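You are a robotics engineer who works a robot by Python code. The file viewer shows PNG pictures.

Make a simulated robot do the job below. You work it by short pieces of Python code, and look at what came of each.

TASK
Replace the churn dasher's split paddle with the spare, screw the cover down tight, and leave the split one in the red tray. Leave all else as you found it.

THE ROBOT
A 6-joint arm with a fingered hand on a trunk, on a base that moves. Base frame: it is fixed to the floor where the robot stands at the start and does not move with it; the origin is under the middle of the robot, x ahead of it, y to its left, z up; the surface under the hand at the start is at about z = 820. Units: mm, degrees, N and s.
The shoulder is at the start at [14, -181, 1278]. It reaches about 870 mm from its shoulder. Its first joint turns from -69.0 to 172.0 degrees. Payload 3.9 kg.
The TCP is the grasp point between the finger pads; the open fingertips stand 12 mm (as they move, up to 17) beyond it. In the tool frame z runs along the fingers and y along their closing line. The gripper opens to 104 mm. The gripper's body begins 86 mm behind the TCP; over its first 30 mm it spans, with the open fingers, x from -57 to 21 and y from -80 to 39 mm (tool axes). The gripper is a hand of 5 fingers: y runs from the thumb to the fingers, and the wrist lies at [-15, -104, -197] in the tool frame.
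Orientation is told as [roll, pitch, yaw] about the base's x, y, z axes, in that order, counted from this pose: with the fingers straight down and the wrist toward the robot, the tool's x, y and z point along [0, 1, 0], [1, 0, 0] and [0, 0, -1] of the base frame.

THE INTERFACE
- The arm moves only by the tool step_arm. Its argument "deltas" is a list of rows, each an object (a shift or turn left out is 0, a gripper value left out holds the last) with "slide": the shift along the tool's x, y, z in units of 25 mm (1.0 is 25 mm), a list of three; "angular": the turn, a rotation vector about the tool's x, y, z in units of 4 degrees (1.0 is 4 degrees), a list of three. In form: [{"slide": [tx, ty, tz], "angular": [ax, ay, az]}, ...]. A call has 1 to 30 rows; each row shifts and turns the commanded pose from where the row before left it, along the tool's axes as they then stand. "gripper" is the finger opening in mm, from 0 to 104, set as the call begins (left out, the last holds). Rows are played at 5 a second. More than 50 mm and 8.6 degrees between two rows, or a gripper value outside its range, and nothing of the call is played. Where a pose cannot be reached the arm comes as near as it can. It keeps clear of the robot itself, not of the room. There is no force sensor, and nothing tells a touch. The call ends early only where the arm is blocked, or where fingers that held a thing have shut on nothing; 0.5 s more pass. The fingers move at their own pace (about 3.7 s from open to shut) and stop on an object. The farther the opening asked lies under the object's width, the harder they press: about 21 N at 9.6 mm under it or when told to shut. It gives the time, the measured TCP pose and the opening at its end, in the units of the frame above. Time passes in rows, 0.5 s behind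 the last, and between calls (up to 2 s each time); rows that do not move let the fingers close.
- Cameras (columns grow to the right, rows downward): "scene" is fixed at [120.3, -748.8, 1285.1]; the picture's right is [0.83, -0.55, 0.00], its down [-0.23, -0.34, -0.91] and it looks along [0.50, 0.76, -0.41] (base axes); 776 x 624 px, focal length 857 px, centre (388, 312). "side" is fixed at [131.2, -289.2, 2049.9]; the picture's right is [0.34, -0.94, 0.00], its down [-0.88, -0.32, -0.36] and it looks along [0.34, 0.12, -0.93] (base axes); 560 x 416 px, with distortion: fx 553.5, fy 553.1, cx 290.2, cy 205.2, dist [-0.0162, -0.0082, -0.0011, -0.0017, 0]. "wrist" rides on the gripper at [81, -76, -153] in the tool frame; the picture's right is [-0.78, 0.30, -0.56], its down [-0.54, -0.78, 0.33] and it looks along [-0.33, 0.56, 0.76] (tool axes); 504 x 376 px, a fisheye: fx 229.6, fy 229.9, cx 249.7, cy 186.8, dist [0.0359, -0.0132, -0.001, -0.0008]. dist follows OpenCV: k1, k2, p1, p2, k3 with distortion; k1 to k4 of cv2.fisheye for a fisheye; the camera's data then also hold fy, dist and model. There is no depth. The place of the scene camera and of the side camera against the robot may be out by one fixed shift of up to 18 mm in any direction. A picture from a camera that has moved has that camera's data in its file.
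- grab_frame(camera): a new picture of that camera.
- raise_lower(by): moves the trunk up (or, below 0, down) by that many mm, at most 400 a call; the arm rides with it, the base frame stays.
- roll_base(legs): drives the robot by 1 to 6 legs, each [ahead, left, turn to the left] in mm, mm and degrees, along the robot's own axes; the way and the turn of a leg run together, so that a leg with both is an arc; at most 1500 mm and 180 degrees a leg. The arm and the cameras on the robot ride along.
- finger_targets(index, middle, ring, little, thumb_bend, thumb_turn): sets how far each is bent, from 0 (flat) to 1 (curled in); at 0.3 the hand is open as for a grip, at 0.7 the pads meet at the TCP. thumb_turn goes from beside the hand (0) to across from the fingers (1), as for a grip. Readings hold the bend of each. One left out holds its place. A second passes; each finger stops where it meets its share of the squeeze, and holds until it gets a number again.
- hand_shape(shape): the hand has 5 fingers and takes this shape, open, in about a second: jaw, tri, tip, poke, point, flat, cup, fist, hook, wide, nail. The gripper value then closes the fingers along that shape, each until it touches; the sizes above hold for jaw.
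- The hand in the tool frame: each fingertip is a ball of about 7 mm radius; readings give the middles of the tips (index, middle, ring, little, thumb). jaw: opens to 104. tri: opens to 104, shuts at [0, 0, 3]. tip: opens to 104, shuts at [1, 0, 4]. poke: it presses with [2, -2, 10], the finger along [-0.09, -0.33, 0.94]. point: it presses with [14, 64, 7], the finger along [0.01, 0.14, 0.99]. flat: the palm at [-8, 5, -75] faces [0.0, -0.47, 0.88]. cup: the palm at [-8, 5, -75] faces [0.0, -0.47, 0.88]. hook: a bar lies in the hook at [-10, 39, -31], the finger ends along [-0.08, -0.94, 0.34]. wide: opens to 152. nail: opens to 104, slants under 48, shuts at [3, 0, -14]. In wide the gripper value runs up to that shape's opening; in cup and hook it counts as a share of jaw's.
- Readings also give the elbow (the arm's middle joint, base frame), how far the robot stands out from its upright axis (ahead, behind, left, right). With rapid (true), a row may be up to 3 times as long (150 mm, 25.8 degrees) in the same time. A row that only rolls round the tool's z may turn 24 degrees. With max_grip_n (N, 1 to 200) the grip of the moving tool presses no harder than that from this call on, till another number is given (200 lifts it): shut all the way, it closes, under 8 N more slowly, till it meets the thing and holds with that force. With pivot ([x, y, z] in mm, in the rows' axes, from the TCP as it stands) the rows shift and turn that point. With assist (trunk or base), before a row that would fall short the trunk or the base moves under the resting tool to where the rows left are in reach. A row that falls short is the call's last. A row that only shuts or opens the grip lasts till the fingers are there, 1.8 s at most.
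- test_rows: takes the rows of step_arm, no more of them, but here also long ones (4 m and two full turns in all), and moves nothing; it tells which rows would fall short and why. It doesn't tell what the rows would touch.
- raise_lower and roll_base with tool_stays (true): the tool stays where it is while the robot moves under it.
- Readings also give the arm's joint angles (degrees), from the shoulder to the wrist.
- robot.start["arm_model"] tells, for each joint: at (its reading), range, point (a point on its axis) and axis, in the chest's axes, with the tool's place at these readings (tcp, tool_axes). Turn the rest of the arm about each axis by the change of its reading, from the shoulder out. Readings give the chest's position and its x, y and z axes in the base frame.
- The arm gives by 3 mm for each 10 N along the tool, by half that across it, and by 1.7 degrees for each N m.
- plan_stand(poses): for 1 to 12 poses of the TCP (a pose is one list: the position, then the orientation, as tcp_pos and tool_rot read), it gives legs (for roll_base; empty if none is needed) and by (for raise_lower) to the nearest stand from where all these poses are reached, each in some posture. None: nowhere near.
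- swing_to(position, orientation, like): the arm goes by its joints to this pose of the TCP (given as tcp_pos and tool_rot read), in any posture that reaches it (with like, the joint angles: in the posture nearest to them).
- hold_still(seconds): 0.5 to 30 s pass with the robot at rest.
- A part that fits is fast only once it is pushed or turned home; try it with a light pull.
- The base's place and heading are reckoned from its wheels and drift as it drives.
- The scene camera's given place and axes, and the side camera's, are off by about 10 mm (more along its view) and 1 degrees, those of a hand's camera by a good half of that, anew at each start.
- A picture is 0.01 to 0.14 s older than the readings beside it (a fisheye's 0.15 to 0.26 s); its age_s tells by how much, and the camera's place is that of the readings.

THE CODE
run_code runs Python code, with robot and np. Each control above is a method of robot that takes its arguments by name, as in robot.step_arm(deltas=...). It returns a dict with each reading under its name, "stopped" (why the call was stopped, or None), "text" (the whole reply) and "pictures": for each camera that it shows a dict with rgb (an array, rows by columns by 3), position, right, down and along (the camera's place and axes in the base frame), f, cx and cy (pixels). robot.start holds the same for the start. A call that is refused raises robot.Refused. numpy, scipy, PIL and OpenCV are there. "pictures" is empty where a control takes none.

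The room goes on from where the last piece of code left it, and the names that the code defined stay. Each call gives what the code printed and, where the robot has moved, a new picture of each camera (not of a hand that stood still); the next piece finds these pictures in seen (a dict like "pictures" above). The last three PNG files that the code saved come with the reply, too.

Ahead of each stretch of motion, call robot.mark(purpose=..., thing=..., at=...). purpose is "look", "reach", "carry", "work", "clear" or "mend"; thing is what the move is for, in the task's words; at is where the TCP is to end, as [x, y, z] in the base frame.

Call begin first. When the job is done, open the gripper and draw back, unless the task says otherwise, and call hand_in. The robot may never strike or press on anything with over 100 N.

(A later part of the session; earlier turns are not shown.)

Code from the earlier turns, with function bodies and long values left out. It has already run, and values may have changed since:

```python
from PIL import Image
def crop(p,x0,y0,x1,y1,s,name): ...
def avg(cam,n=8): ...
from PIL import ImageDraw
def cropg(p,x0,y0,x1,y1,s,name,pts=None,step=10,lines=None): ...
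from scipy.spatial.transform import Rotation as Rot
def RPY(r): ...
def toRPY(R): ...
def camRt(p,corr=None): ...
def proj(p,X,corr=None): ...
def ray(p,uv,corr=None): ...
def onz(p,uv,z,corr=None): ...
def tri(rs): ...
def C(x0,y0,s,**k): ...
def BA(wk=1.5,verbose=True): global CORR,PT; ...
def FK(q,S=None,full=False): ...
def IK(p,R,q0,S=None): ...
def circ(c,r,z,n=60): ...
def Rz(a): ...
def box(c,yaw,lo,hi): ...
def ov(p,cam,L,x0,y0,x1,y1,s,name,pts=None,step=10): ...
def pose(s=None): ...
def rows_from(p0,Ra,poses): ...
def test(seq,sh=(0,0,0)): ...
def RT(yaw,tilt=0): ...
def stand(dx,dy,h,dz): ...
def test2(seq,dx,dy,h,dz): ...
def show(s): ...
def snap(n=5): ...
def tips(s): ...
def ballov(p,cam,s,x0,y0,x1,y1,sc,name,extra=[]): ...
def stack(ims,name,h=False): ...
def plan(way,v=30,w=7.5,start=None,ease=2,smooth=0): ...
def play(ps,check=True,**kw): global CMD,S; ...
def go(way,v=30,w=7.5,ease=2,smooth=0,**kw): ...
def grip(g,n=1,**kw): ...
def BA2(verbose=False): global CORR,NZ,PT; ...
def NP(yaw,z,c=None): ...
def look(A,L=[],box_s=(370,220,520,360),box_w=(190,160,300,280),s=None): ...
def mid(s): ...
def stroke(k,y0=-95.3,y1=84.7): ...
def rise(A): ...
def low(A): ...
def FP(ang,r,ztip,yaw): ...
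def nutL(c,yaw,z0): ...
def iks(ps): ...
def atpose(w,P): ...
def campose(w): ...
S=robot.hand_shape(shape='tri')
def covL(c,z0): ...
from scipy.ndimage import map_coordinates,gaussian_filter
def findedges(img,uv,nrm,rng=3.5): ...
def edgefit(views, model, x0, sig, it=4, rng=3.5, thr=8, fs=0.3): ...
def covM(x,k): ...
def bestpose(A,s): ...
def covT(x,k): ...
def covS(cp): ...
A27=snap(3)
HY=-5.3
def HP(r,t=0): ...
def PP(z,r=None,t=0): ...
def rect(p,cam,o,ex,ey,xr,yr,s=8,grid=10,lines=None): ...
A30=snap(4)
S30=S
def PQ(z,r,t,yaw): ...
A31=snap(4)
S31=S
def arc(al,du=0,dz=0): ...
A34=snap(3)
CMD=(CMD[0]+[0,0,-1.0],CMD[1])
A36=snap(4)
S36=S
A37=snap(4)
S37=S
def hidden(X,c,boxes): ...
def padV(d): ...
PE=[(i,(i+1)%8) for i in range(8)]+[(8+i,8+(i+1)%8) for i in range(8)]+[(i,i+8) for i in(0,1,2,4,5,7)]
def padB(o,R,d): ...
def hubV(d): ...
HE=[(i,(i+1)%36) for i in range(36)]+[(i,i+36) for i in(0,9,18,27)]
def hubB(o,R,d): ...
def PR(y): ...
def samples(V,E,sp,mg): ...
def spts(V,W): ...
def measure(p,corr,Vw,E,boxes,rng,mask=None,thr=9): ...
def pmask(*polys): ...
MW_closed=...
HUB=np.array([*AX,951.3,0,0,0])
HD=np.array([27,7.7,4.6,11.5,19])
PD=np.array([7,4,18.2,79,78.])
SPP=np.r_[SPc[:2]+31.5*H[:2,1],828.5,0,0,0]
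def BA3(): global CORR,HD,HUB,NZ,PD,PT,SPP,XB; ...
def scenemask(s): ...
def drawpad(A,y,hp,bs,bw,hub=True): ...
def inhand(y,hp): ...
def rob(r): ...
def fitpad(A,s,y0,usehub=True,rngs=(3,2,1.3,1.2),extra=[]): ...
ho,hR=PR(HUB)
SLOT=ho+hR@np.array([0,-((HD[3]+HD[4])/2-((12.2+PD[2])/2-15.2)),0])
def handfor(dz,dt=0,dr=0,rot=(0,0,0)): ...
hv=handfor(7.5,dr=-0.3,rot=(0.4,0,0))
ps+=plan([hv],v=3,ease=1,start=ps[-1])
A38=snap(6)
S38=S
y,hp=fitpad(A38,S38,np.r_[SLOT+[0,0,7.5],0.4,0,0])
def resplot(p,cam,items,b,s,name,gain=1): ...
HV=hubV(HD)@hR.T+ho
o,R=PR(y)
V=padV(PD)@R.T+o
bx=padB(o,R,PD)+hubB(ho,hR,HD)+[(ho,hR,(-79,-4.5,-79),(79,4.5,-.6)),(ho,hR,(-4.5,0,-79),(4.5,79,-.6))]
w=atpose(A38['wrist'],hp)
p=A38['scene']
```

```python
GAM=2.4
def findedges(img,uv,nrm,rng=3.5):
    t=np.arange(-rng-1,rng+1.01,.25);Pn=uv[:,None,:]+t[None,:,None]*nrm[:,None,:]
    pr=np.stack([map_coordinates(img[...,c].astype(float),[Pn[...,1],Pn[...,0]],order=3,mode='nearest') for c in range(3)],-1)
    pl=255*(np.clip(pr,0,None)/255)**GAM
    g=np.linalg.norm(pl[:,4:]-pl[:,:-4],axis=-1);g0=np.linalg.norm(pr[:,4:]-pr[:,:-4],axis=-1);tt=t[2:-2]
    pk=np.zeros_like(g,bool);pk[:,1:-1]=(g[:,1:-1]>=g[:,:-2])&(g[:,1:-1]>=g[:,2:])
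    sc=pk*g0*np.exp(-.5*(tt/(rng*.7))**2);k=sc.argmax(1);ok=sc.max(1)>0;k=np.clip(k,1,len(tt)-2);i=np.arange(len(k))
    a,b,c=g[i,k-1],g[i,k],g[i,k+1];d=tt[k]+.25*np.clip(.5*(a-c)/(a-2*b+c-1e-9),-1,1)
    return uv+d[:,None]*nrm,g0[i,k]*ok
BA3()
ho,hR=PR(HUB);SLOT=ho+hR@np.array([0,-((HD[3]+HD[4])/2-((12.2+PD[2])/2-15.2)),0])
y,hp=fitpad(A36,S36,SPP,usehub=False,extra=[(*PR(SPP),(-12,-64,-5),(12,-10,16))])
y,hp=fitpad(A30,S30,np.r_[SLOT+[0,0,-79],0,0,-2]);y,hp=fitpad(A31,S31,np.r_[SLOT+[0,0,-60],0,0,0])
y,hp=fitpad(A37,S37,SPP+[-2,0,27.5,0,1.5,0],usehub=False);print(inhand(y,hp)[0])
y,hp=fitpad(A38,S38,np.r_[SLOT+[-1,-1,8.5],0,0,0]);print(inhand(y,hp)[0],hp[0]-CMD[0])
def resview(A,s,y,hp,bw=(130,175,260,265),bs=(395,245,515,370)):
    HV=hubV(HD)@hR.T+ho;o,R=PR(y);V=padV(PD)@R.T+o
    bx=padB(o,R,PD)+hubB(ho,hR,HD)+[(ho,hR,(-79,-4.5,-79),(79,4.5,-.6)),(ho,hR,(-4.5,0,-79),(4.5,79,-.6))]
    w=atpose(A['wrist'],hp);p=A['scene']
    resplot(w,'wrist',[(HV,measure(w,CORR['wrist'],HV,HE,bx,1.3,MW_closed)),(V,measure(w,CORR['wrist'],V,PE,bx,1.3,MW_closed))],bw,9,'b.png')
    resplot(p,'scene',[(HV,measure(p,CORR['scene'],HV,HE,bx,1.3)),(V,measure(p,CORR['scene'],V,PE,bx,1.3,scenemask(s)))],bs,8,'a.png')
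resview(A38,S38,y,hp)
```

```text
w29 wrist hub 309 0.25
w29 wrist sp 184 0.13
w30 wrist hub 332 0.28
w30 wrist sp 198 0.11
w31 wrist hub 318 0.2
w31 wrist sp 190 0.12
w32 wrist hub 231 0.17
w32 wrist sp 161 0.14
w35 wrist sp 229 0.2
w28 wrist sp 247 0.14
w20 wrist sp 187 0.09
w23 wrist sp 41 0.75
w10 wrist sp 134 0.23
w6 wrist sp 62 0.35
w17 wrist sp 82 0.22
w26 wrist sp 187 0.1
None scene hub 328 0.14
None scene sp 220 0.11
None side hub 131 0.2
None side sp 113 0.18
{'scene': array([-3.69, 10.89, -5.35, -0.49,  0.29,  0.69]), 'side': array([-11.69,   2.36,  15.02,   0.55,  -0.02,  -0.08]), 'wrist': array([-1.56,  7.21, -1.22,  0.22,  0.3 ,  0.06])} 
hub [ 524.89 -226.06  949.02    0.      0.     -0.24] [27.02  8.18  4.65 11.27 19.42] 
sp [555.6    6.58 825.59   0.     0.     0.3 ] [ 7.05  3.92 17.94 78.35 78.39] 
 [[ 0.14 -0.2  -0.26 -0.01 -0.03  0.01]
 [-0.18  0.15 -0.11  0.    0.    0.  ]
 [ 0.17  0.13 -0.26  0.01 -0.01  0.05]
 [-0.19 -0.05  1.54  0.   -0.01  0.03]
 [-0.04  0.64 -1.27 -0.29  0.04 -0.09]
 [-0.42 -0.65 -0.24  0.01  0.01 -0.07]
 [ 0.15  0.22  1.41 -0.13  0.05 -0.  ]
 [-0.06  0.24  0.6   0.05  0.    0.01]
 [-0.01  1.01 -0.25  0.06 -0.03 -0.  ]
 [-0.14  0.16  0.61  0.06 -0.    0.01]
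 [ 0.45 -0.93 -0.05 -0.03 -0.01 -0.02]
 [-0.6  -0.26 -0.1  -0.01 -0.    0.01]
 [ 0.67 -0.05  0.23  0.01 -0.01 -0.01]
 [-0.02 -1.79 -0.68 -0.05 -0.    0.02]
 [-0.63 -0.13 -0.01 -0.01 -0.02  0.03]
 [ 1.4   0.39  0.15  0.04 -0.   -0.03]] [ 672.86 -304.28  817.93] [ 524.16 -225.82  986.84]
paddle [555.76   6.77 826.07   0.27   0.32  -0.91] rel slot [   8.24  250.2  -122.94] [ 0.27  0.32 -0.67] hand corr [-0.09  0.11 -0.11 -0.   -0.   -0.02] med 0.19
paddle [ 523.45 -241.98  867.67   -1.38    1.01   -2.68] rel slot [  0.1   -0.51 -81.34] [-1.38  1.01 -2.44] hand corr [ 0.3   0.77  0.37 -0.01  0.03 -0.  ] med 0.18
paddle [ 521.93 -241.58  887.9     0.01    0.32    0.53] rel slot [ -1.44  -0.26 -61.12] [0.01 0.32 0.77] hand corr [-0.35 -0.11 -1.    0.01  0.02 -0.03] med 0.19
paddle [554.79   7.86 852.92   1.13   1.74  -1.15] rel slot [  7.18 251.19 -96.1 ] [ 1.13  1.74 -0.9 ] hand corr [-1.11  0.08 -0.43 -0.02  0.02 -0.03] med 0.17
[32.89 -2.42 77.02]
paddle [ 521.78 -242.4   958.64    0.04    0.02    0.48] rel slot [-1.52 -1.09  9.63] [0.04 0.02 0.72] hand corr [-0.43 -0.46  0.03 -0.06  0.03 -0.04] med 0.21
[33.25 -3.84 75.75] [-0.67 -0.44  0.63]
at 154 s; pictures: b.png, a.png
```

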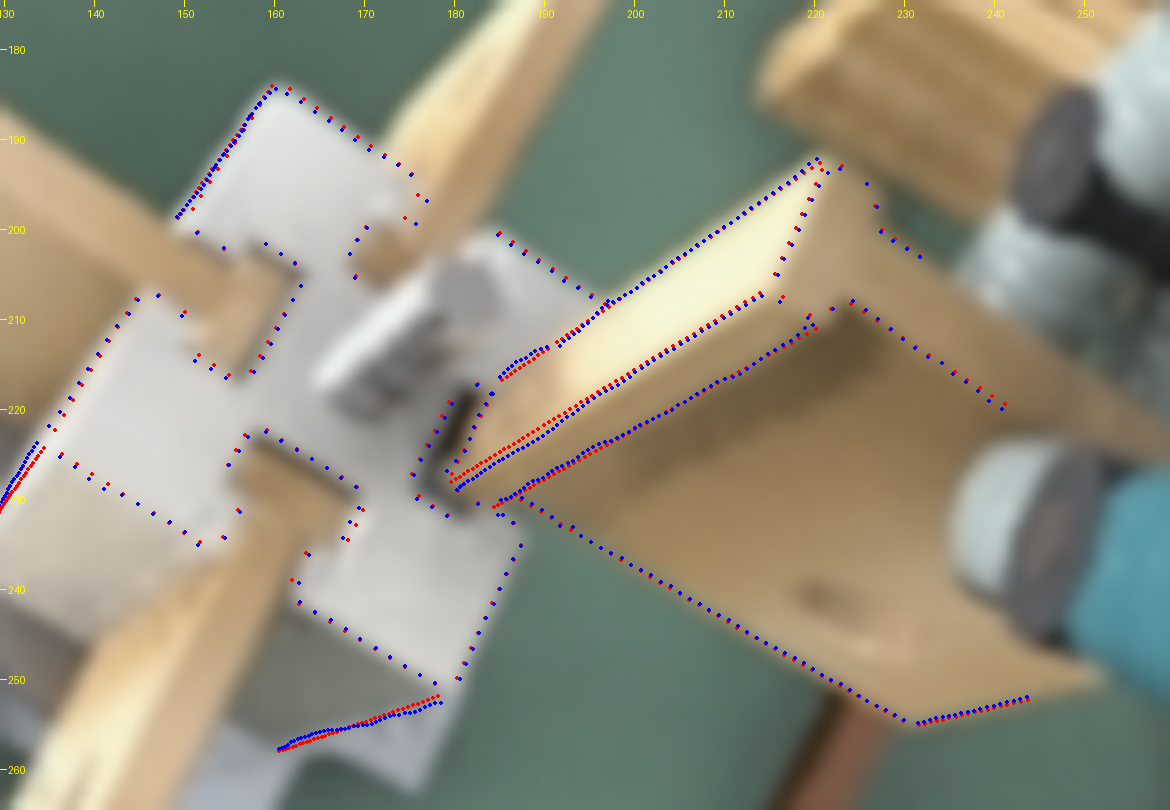

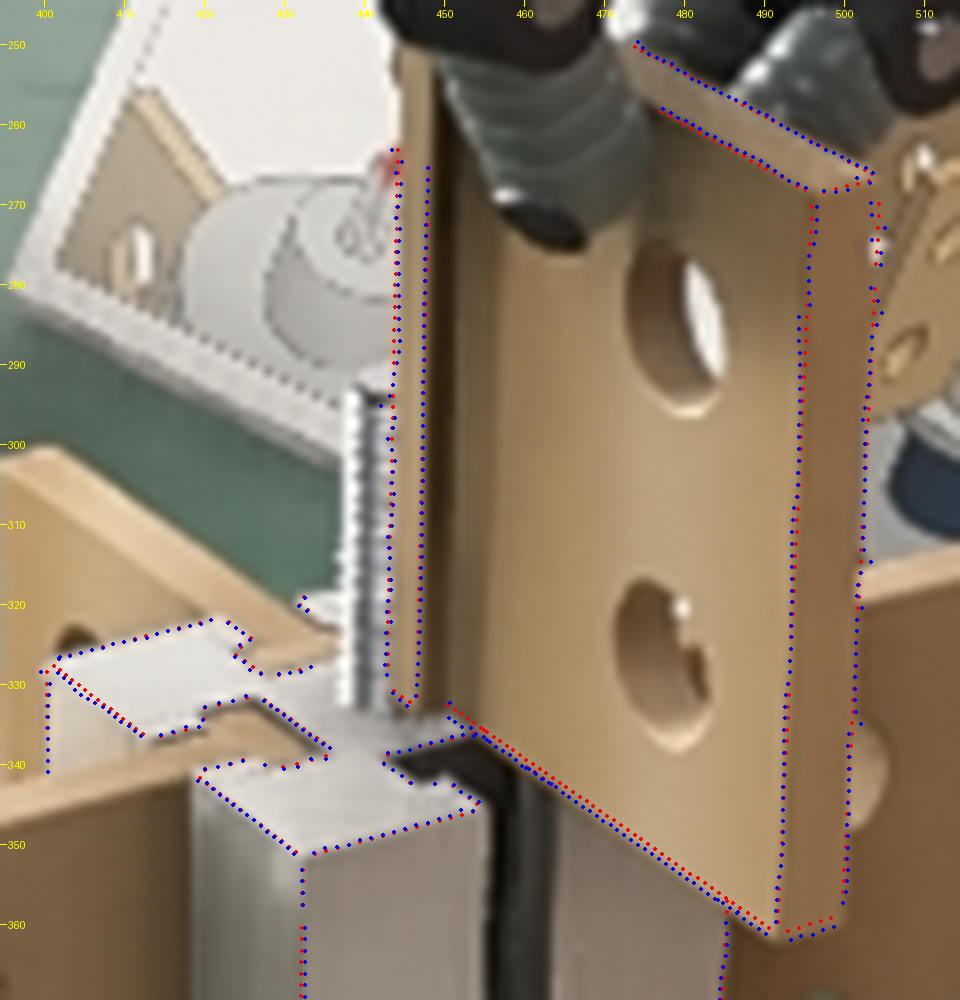

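```python
def nudge(d,rot=(0,0,0),piv=None,base=None):
    base=base or CMD
    Q=hR@Rot.from_rotvec(np.radians(rot)).as_matrix()@hR.T;c=base[0]+base[1]@np.array([33.2,-3.3,76.3]) if piv is None else piv
    return (c+Q@(base[0]-c)+hR@np.array(d,float),Q@base[1])
go([nudge((1.2,1.0,-7),(0,0,-0.5))],v=3,ease=1)
A39=snap(6);S39=S;C39=CMD
y,hp=fitpad(A39,S39,np.r_[SLOT+[0,0,2.5],0,0,0]);print(inhand(y,hp)[0],hp[0]-CMD[0])
resview(A39,S39,y,hp,bs=(410,290,510,375))
```

```text
err [-0.41  1.69  1.98] [-0.31 -0.15 -0.06]
{'stopped': None, 't': 155.3, 'tcp_pos': [521.6, -270.8, 1029.6], 'tool_rot': [-1.3, -2.3, -4.4], 'finger_gap': 3.0, 'bend': [0.7, 0.7, 1.0, 1.0, 0.68, 1.0], 'joint angles': [6.9, 52.7, 0.0, 100.8, 38.9, -67.1, 21.8]}
tips [[9.9, 8.1, 3.1], [-7.8, 7.2, 4.2], [-24.7, -3.7, -64.8], [-37.3, -6.6, -70.4], [-0.6, -9.7, 3.2]]
paddle [ 521.93 -241.47  951.99   -0.68    0.46   -0.29] rel slot [-1.46 -0.15  2.98] [-0.68  0.46 -0.05] hand corr [-0.87 -0.45 -0.21 -0.03  0.01 -0.04] med 0.24
[32.4  -4.22 76.28] [-1.29  0.38  1.49]
at 155 s; pictures: scene, wrist, side, b.png, a.png
```

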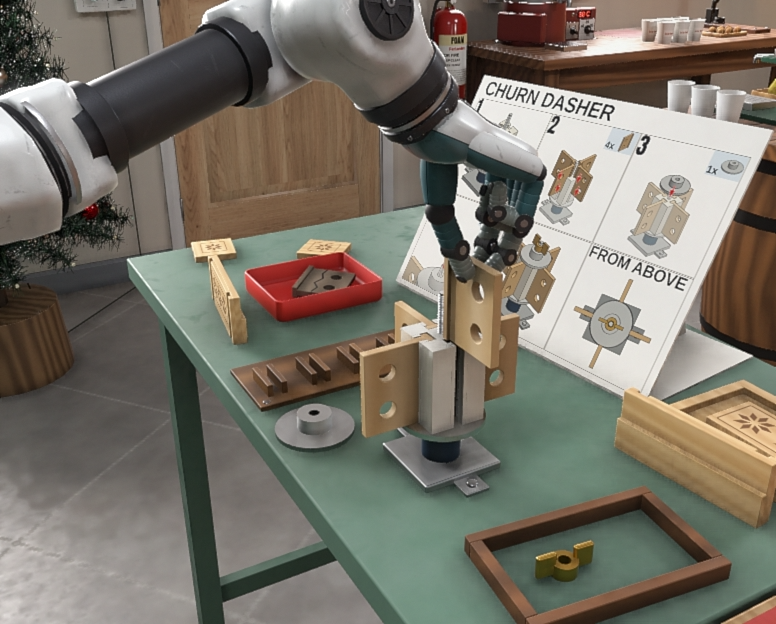

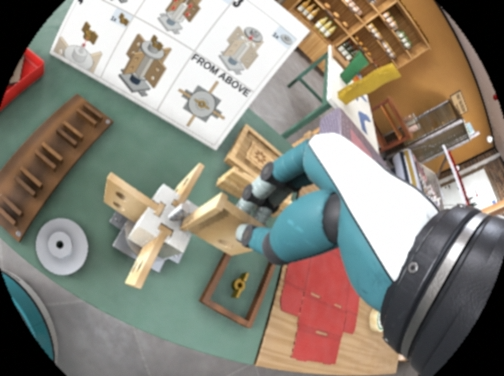

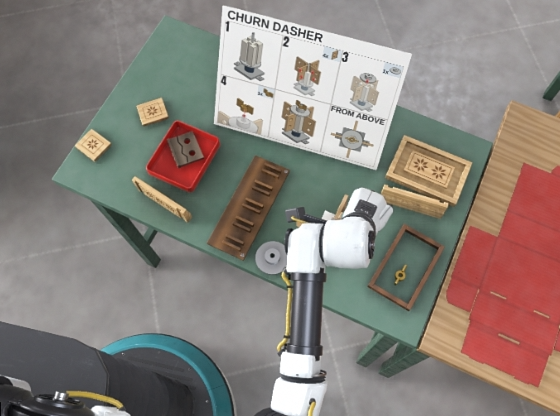

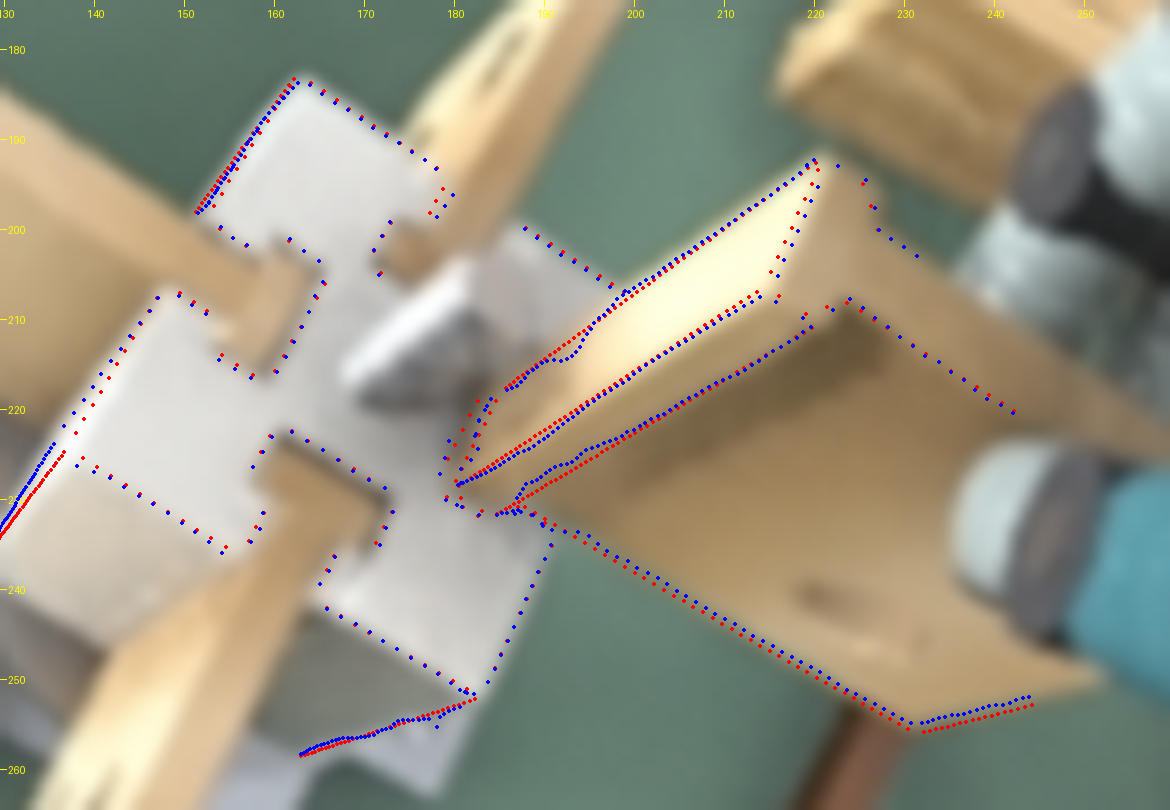

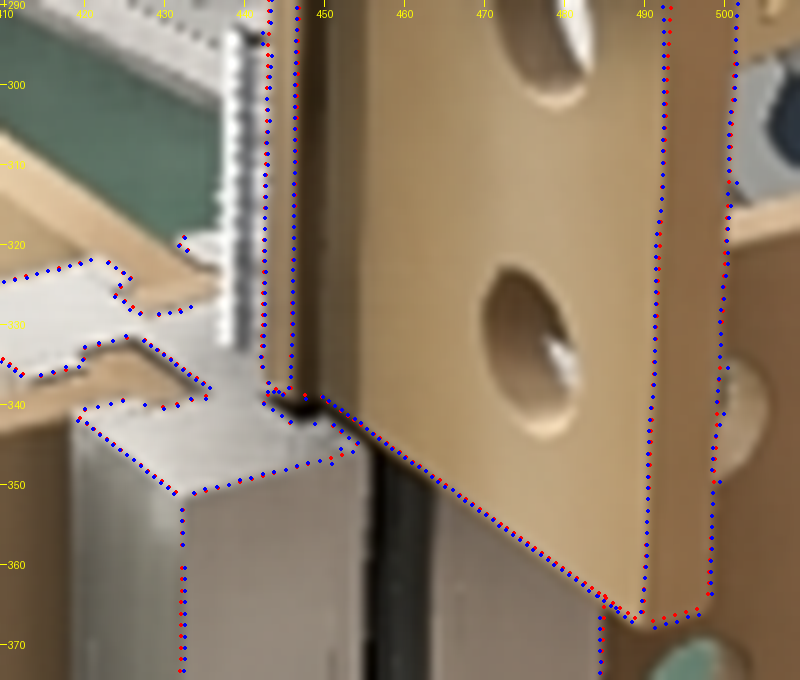

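```python
play([nudge((1.4,0,-1.2))])
A40=snap(6);S40=S;C40=CMD
for y0 in([0,0,1.8],[-1,0,1.5],[.7,.5,1.5]):
    y,hp=fitpad(A40,S40,np.r_[SLOT+y0,0,0,0],rngs=(2,1.3,1.3,1.2));print(inhand(y,hp)[0],hp[0]-CMD[0])
resview(A40,S40,y,hp,bs=(410,290,510,375))
stack([cropg(A['wrist'],168,208,200,242,11,None) for A in(A38,A39,A40)],'t1.png',h=True);stack([cropg(A['scene'],435,322,467,356,11,None) for A in(A38,A39,A40)],'t2.png',h=True)
stack([Image.open('t1.png'),Image.open('t2.png')],'c.png');import os;os.remove('t1.png');os.remove('t2.png')
```

```text
err [-1.1   0.72  0.88] [-0.21 -0.16  0.04]
{'stopped': None, 't': 155.8, 'tcp_pos': [522.3, -271.9, 1027.3], 'tool_rot': [-1.2, -2.3, -4.3], 'finger_gap': 2.9, 'bend': [0.7, 0.7, 1.0, 1.0, 0.68, 1.0], 'joint angles': [7.3, 52.3, 0.0, 100.4, 38.6, -67.1, 21.3]}
tips [[9.9, 8.1, 3.1], [-7.8, 7.2, 4.2], [-24.7, -3.7, -64.8], [-37.3, -6.6, -70.4], [-0.6, -9.7, 3.2]]
paddle [ 523.38 -240.86  950.66   -0.27    0.38    0.12] rel slot [-0.07  0.6   1.65] [-0.27  0.38  0.36] hand corr [-1.29  0.8   0.59 -0.04  0.06 -0.03] med 0.26
[32.78 -3.84 76.18] [-1.55  0.76  1.25]
paddle [ 523.34 -240.96  950.63   -0.36    0.4     0.09] rel slot [-0.1   0.5   1.61] [-0.36  0.4   0.33] hand corr [-1.3   0.81  0.57 -0.03  0.06 -0.03] med 0.25
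[32.67 -3.86 76.2 ] [-1.56  0.77  1.23]
paddle [ 523.41 -240.73  950.71   -0.15    0.36    0.15] rel slot [-0.05  0.73  1.7 ] [-0.15  0.36  0.39] hand corr [-1.28  0.8   0.61 -0.04  0.06 -0.03] med 0.25
[32.92 -3.82 76.15] [-1.54  0.76  1.27]
at 156 s; pictures: scene, wrist, side, b.png, a.png, c.png
```

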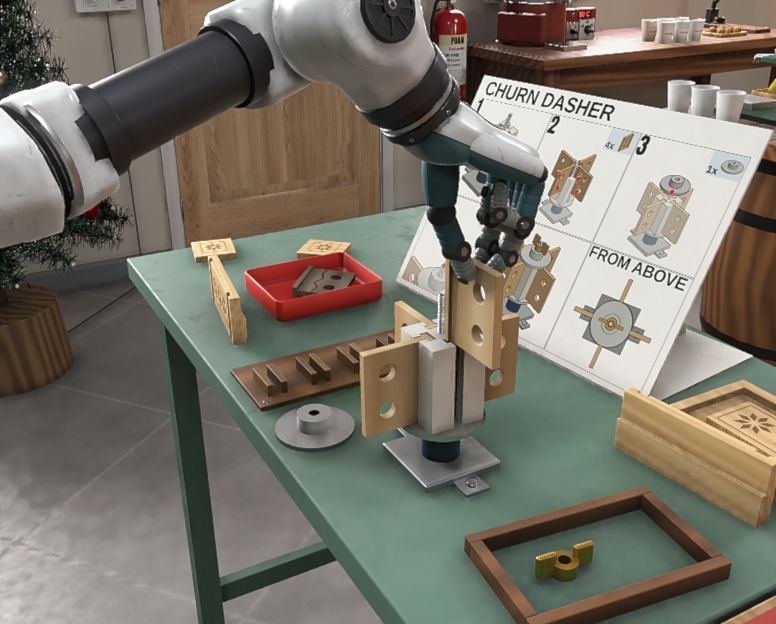

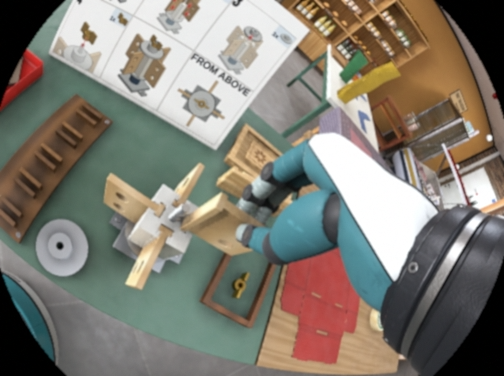

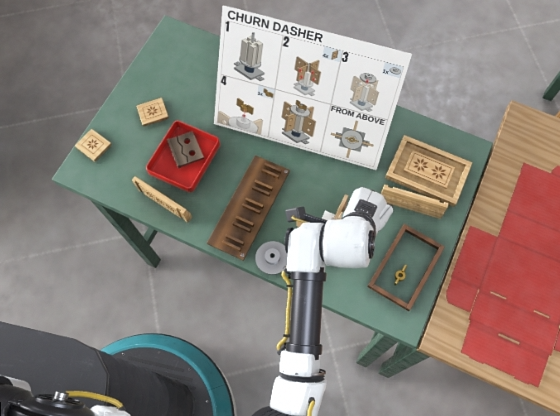

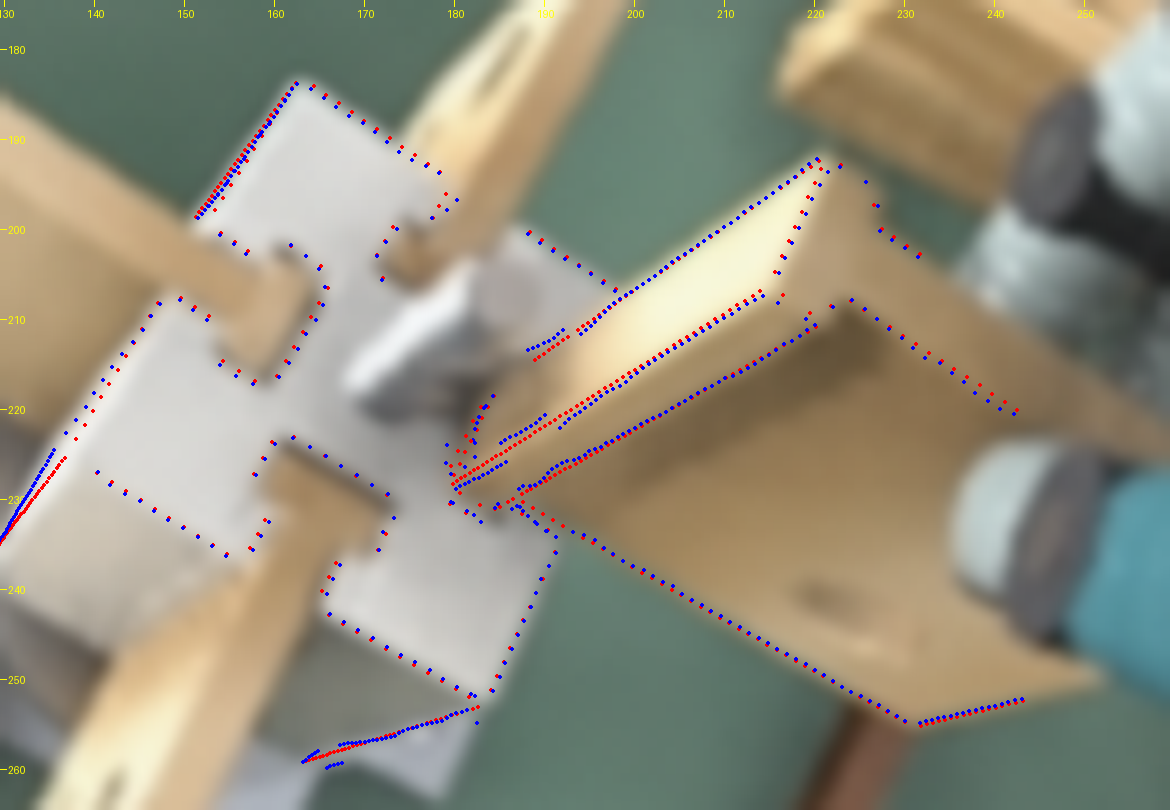

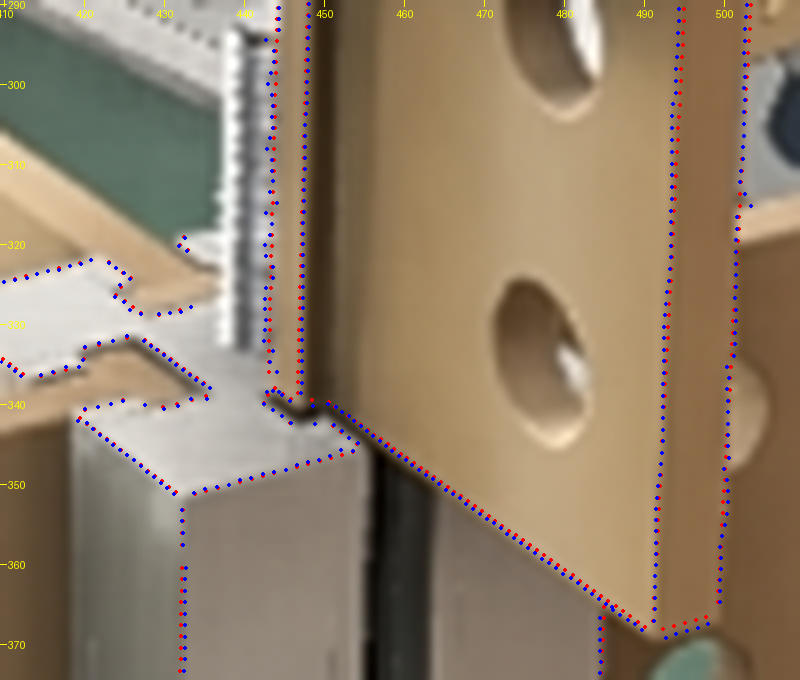

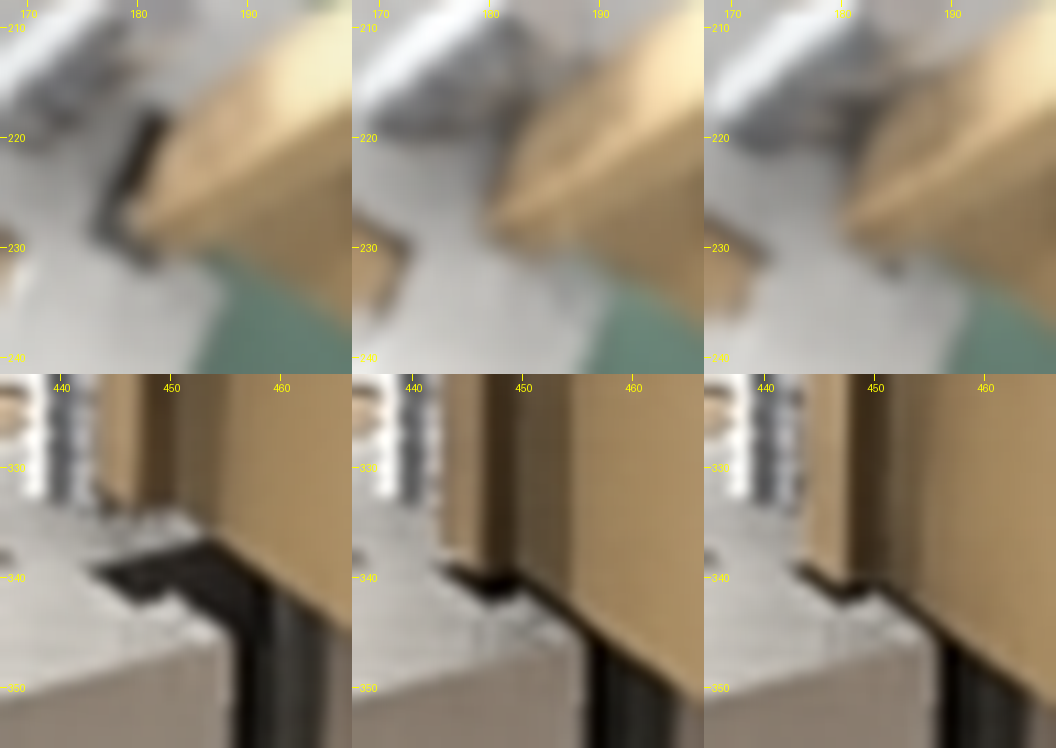

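```python
play([nudge((0.1,-0.5,-0.5)),nudge((0.1,-0.6,-1.5)),nudge((0.1,-0.6,-2.7)),nudge((0.1,-0.6,-4)),nudge((0.1,-0.6,-5))])
A41=snap(4);S41=S;C41=CMD
y,hp=fitpad(A41,S41,np.r_[SLOT+[0,0,-2.5],0,0,0]);print(inhand(y,hp)[0],hp[0]-CMD[0])
stack([cropg(A['scene'],425,300,510,380,6,None) for A in(A40,A41)],'a.png',h=True)
```

```text
err [0.96 0.03 0.68] [-0.21 -0.16 -0.06]
{'stopped': None, 't': 157.1, 'tcp_pos': [524.4, -273.2, 1022.1], 'tool_rot': [-1.2, -2.3, -4.4], 'finger_gap': 2.6, 'bend': [0.69, 0.7, 1.0, 1.0, 0.68, 1.0], 'joint angles': [7.5, 51.5, 0.0, 99.6, 38.2, -66.7, 20.6]}
tips [[9.9, 8.1, 3.1], [-7.8, 7.2, 4.2], [-24.7, -3.7, -64.8], [-37.3, -6.6, -70.4], [-0.6, -9.7, 3.2]]
paddle [ 523.5  -241.91  945.97   -0.02    0.78    0.25] rel slot [ 0.15 -0.43 -3.04] [-0.02  0.78  0.49] hand corr [-0.76 -0.77  0.3  -0.04  0.02 -0.01] med 0.20
[33.18 -5.15 75.48] [-0.22 -0.26  0.89]
at 157 s; pictures: scene, wrist, side, a.png
```

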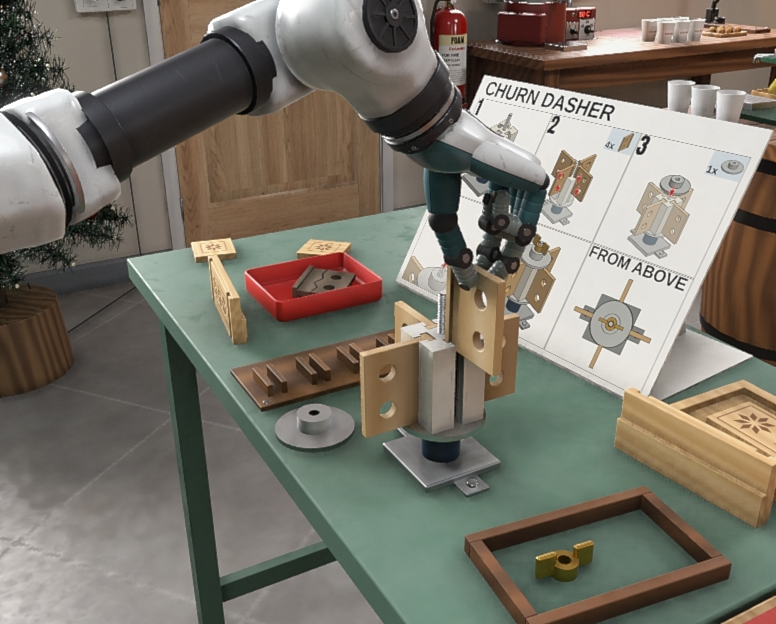

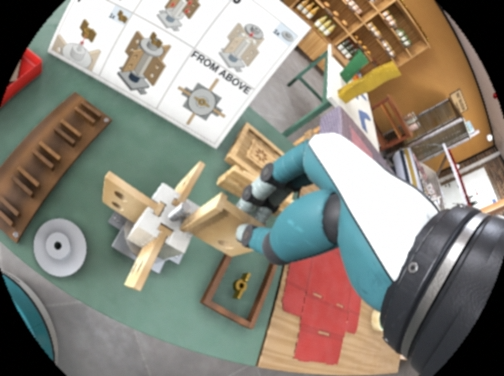

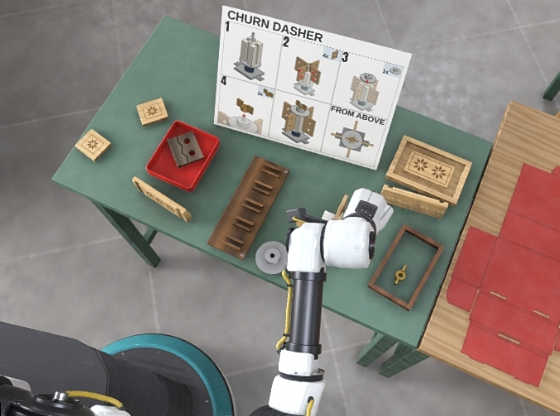

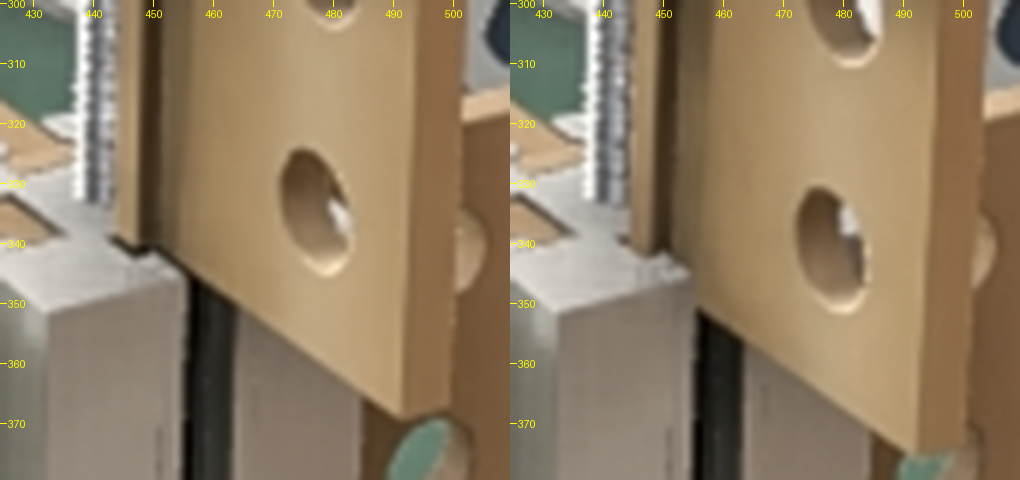

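```python
go([nudge((-0.7,0.2,-8)),nudge((-1.0,0.3,-38))],v=4,ease=1)
A42=snap(4);S42=S;C42=CMD
y,hp=fitpad(A42,S42,np.r_[SLOT+[0,0,-41],0,0,0]);print(inhand(y,hp)[0],hp[0]-CMD[0])
resview(A42,S42,y,hp,bs=(410,290,510,420))
```

```text
err [-0.68  0.73  0.68] [-0.21 -0.16 -0.06]
{'stopped': None, 't': 159.6, 'tcp_pos': [521.8, -272.1, 984.1], 'tool_rot': [-1.2, -2.3, -4.4], 'finger_gap': 2.6, 'bend': [0.69, 0.7, 1.0, 1.0, 0.68, 1.0], 'joint angles': [6.3, 47.4, 0.0, 96.1, 35.1, -63.1, 18.1]}
tips [[9.9, 8.1, 3.1], [-7.8, 7.2, 4.2], [-24.7, -3.7, -64.8], [-37.3, -6.6, -70.4], [-0.6, -9.7, 3.2]]
paddle [ 522.73 -241.34  906.78   -0.89    0.92    0.38] rel slot [ -0.67   0.06 -42.24] [-0.89  0.92  0.62] hand corr [-0.25  0.43  0.86  0.02  0.02 -0.04] med 0.25
[32.2  -5.22 77.36] [-0.01  0.86  1.52]
at 160 s; pictures: scene, wrist, side, b.png, a.png
```

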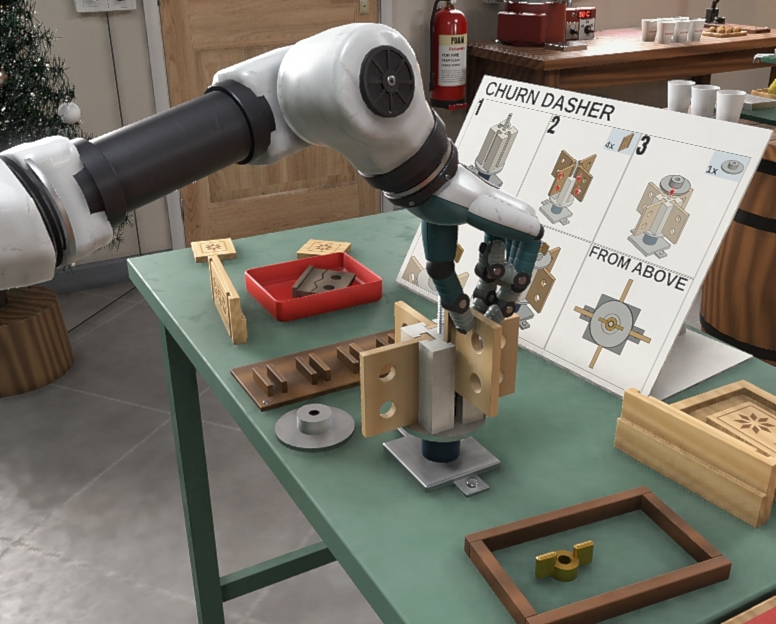

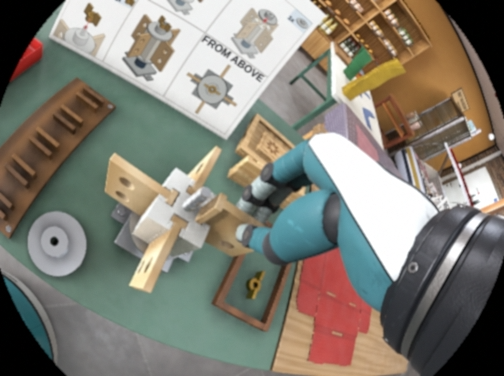

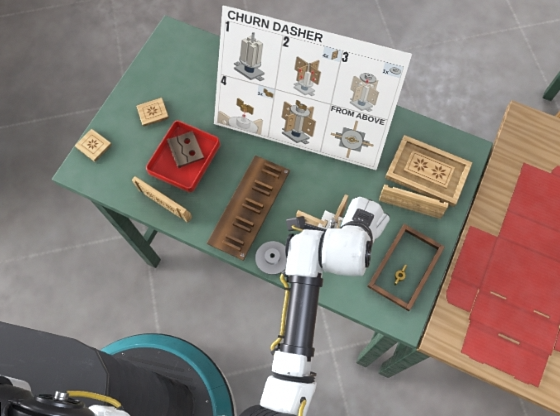

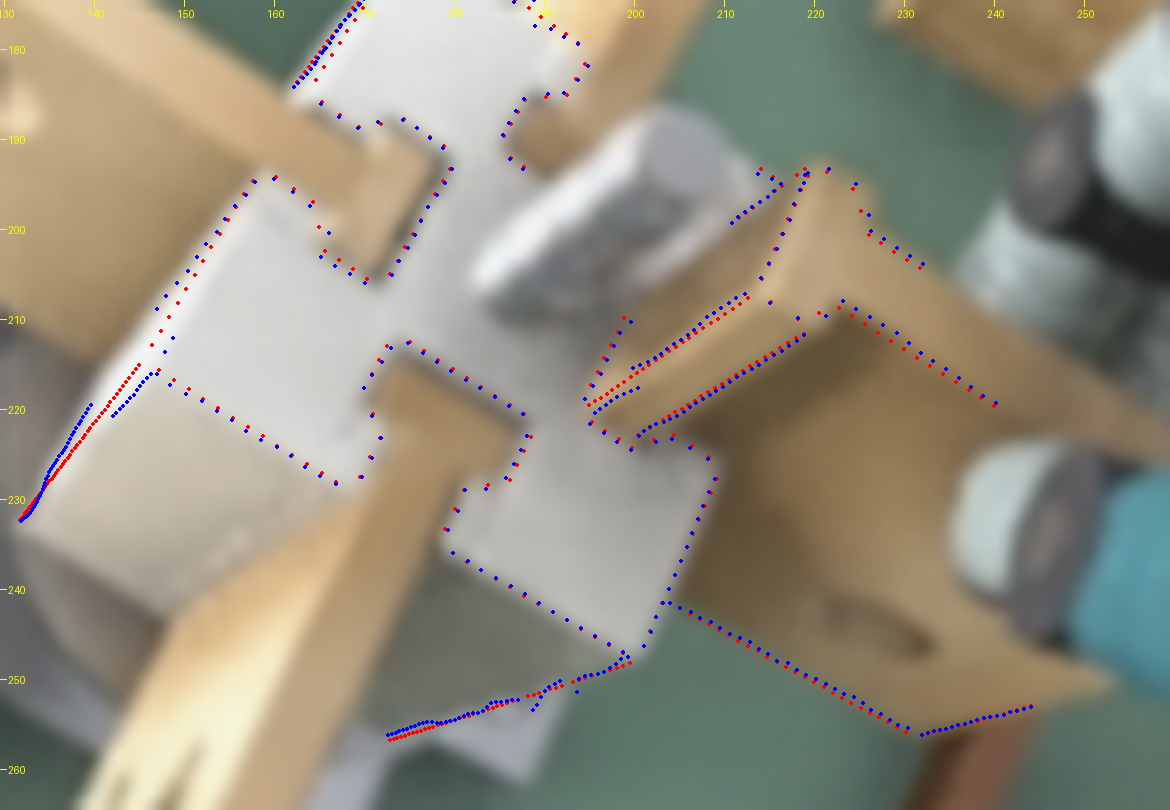

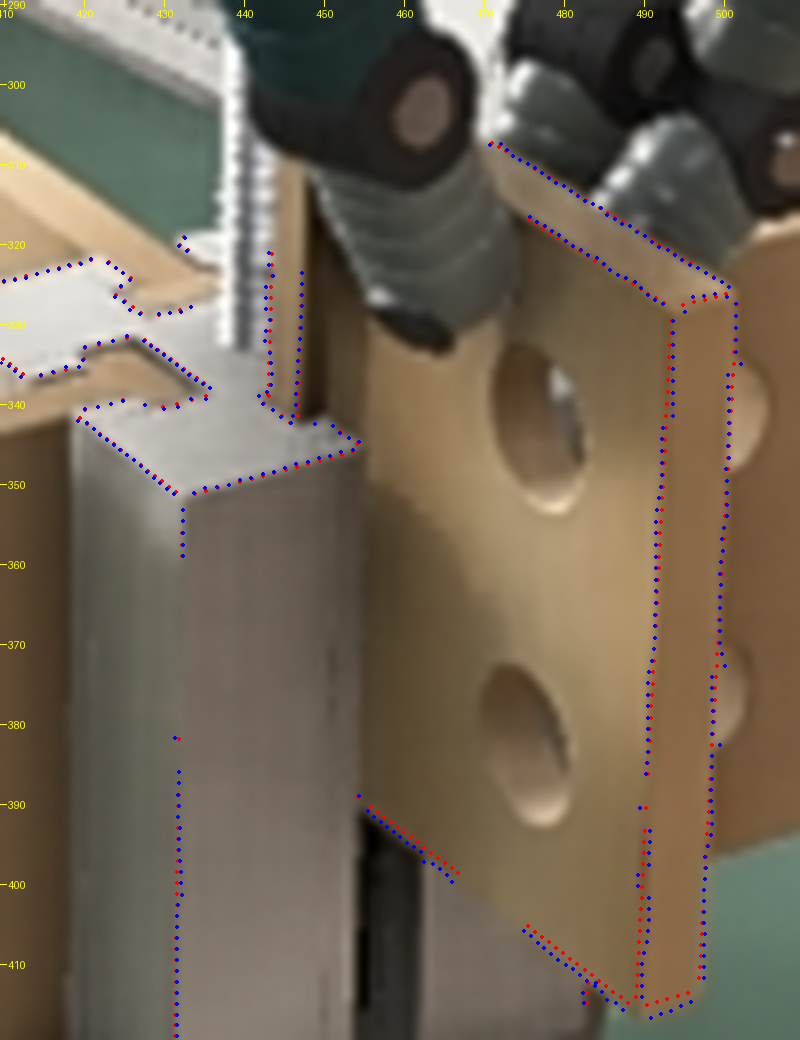

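```python
go([nudge((0.2,0,-39.3),(0.4,-0.5,0))],v=4.5,ease=2)
A43=snap(4);S43=S;C43=CMD
y,hp=fitpad(A43,S43,np.r_[SLOT+[0,0,-79],0,0,0]);print(inhand(y,hp)[0],hp[0]-CMD[0])
stack([cropg(A['scene'],420,320,520,470,6,None) for A in(A27,A43)],'a.png',h=True);cropg(A43['wrist'],170,160,280,270,8,'b.png')
```

```text
err [-0.76  1.32  2.  ] [-0.51 -0.33 -0.16]
{'stopped': None, 't': 162.0, 'tcp_pos': [521.2, -272.0, 945.9], 'tool_rot': [-1.1, -3.0, -4.5], 'finger_gap': 2.4, 'bend': [0.7, 0.7, 1.0, 1.0, 0.68, 1.0], 'joint angles': [5.5, 43.5, 0.0, 91.7, 32.5, -58.2, 15.4]}
tips [[9.2, 6.9, 4.4], [-7.3, 7.7, 3.9], [-24.7, -3.7, -64.8], [-37.3, -6.6, -70.4], [0.0, -10.9, 3.1]]
paddle [ 524.01 -240.94  867.31   -1.08    0.81    0.1 ] rel slot [  0.57   0.58 -81.7 ] [-1.08  0.81  0.34] hand corr [ 0.7  -0.7   0.28  0.01  0.01 -0.03] med 0.21
[33.56 -4.96 78.71] [0.43 0.42 2.92]
at 162 s; pictures: scene, wrist, side, a.png, b.png
```

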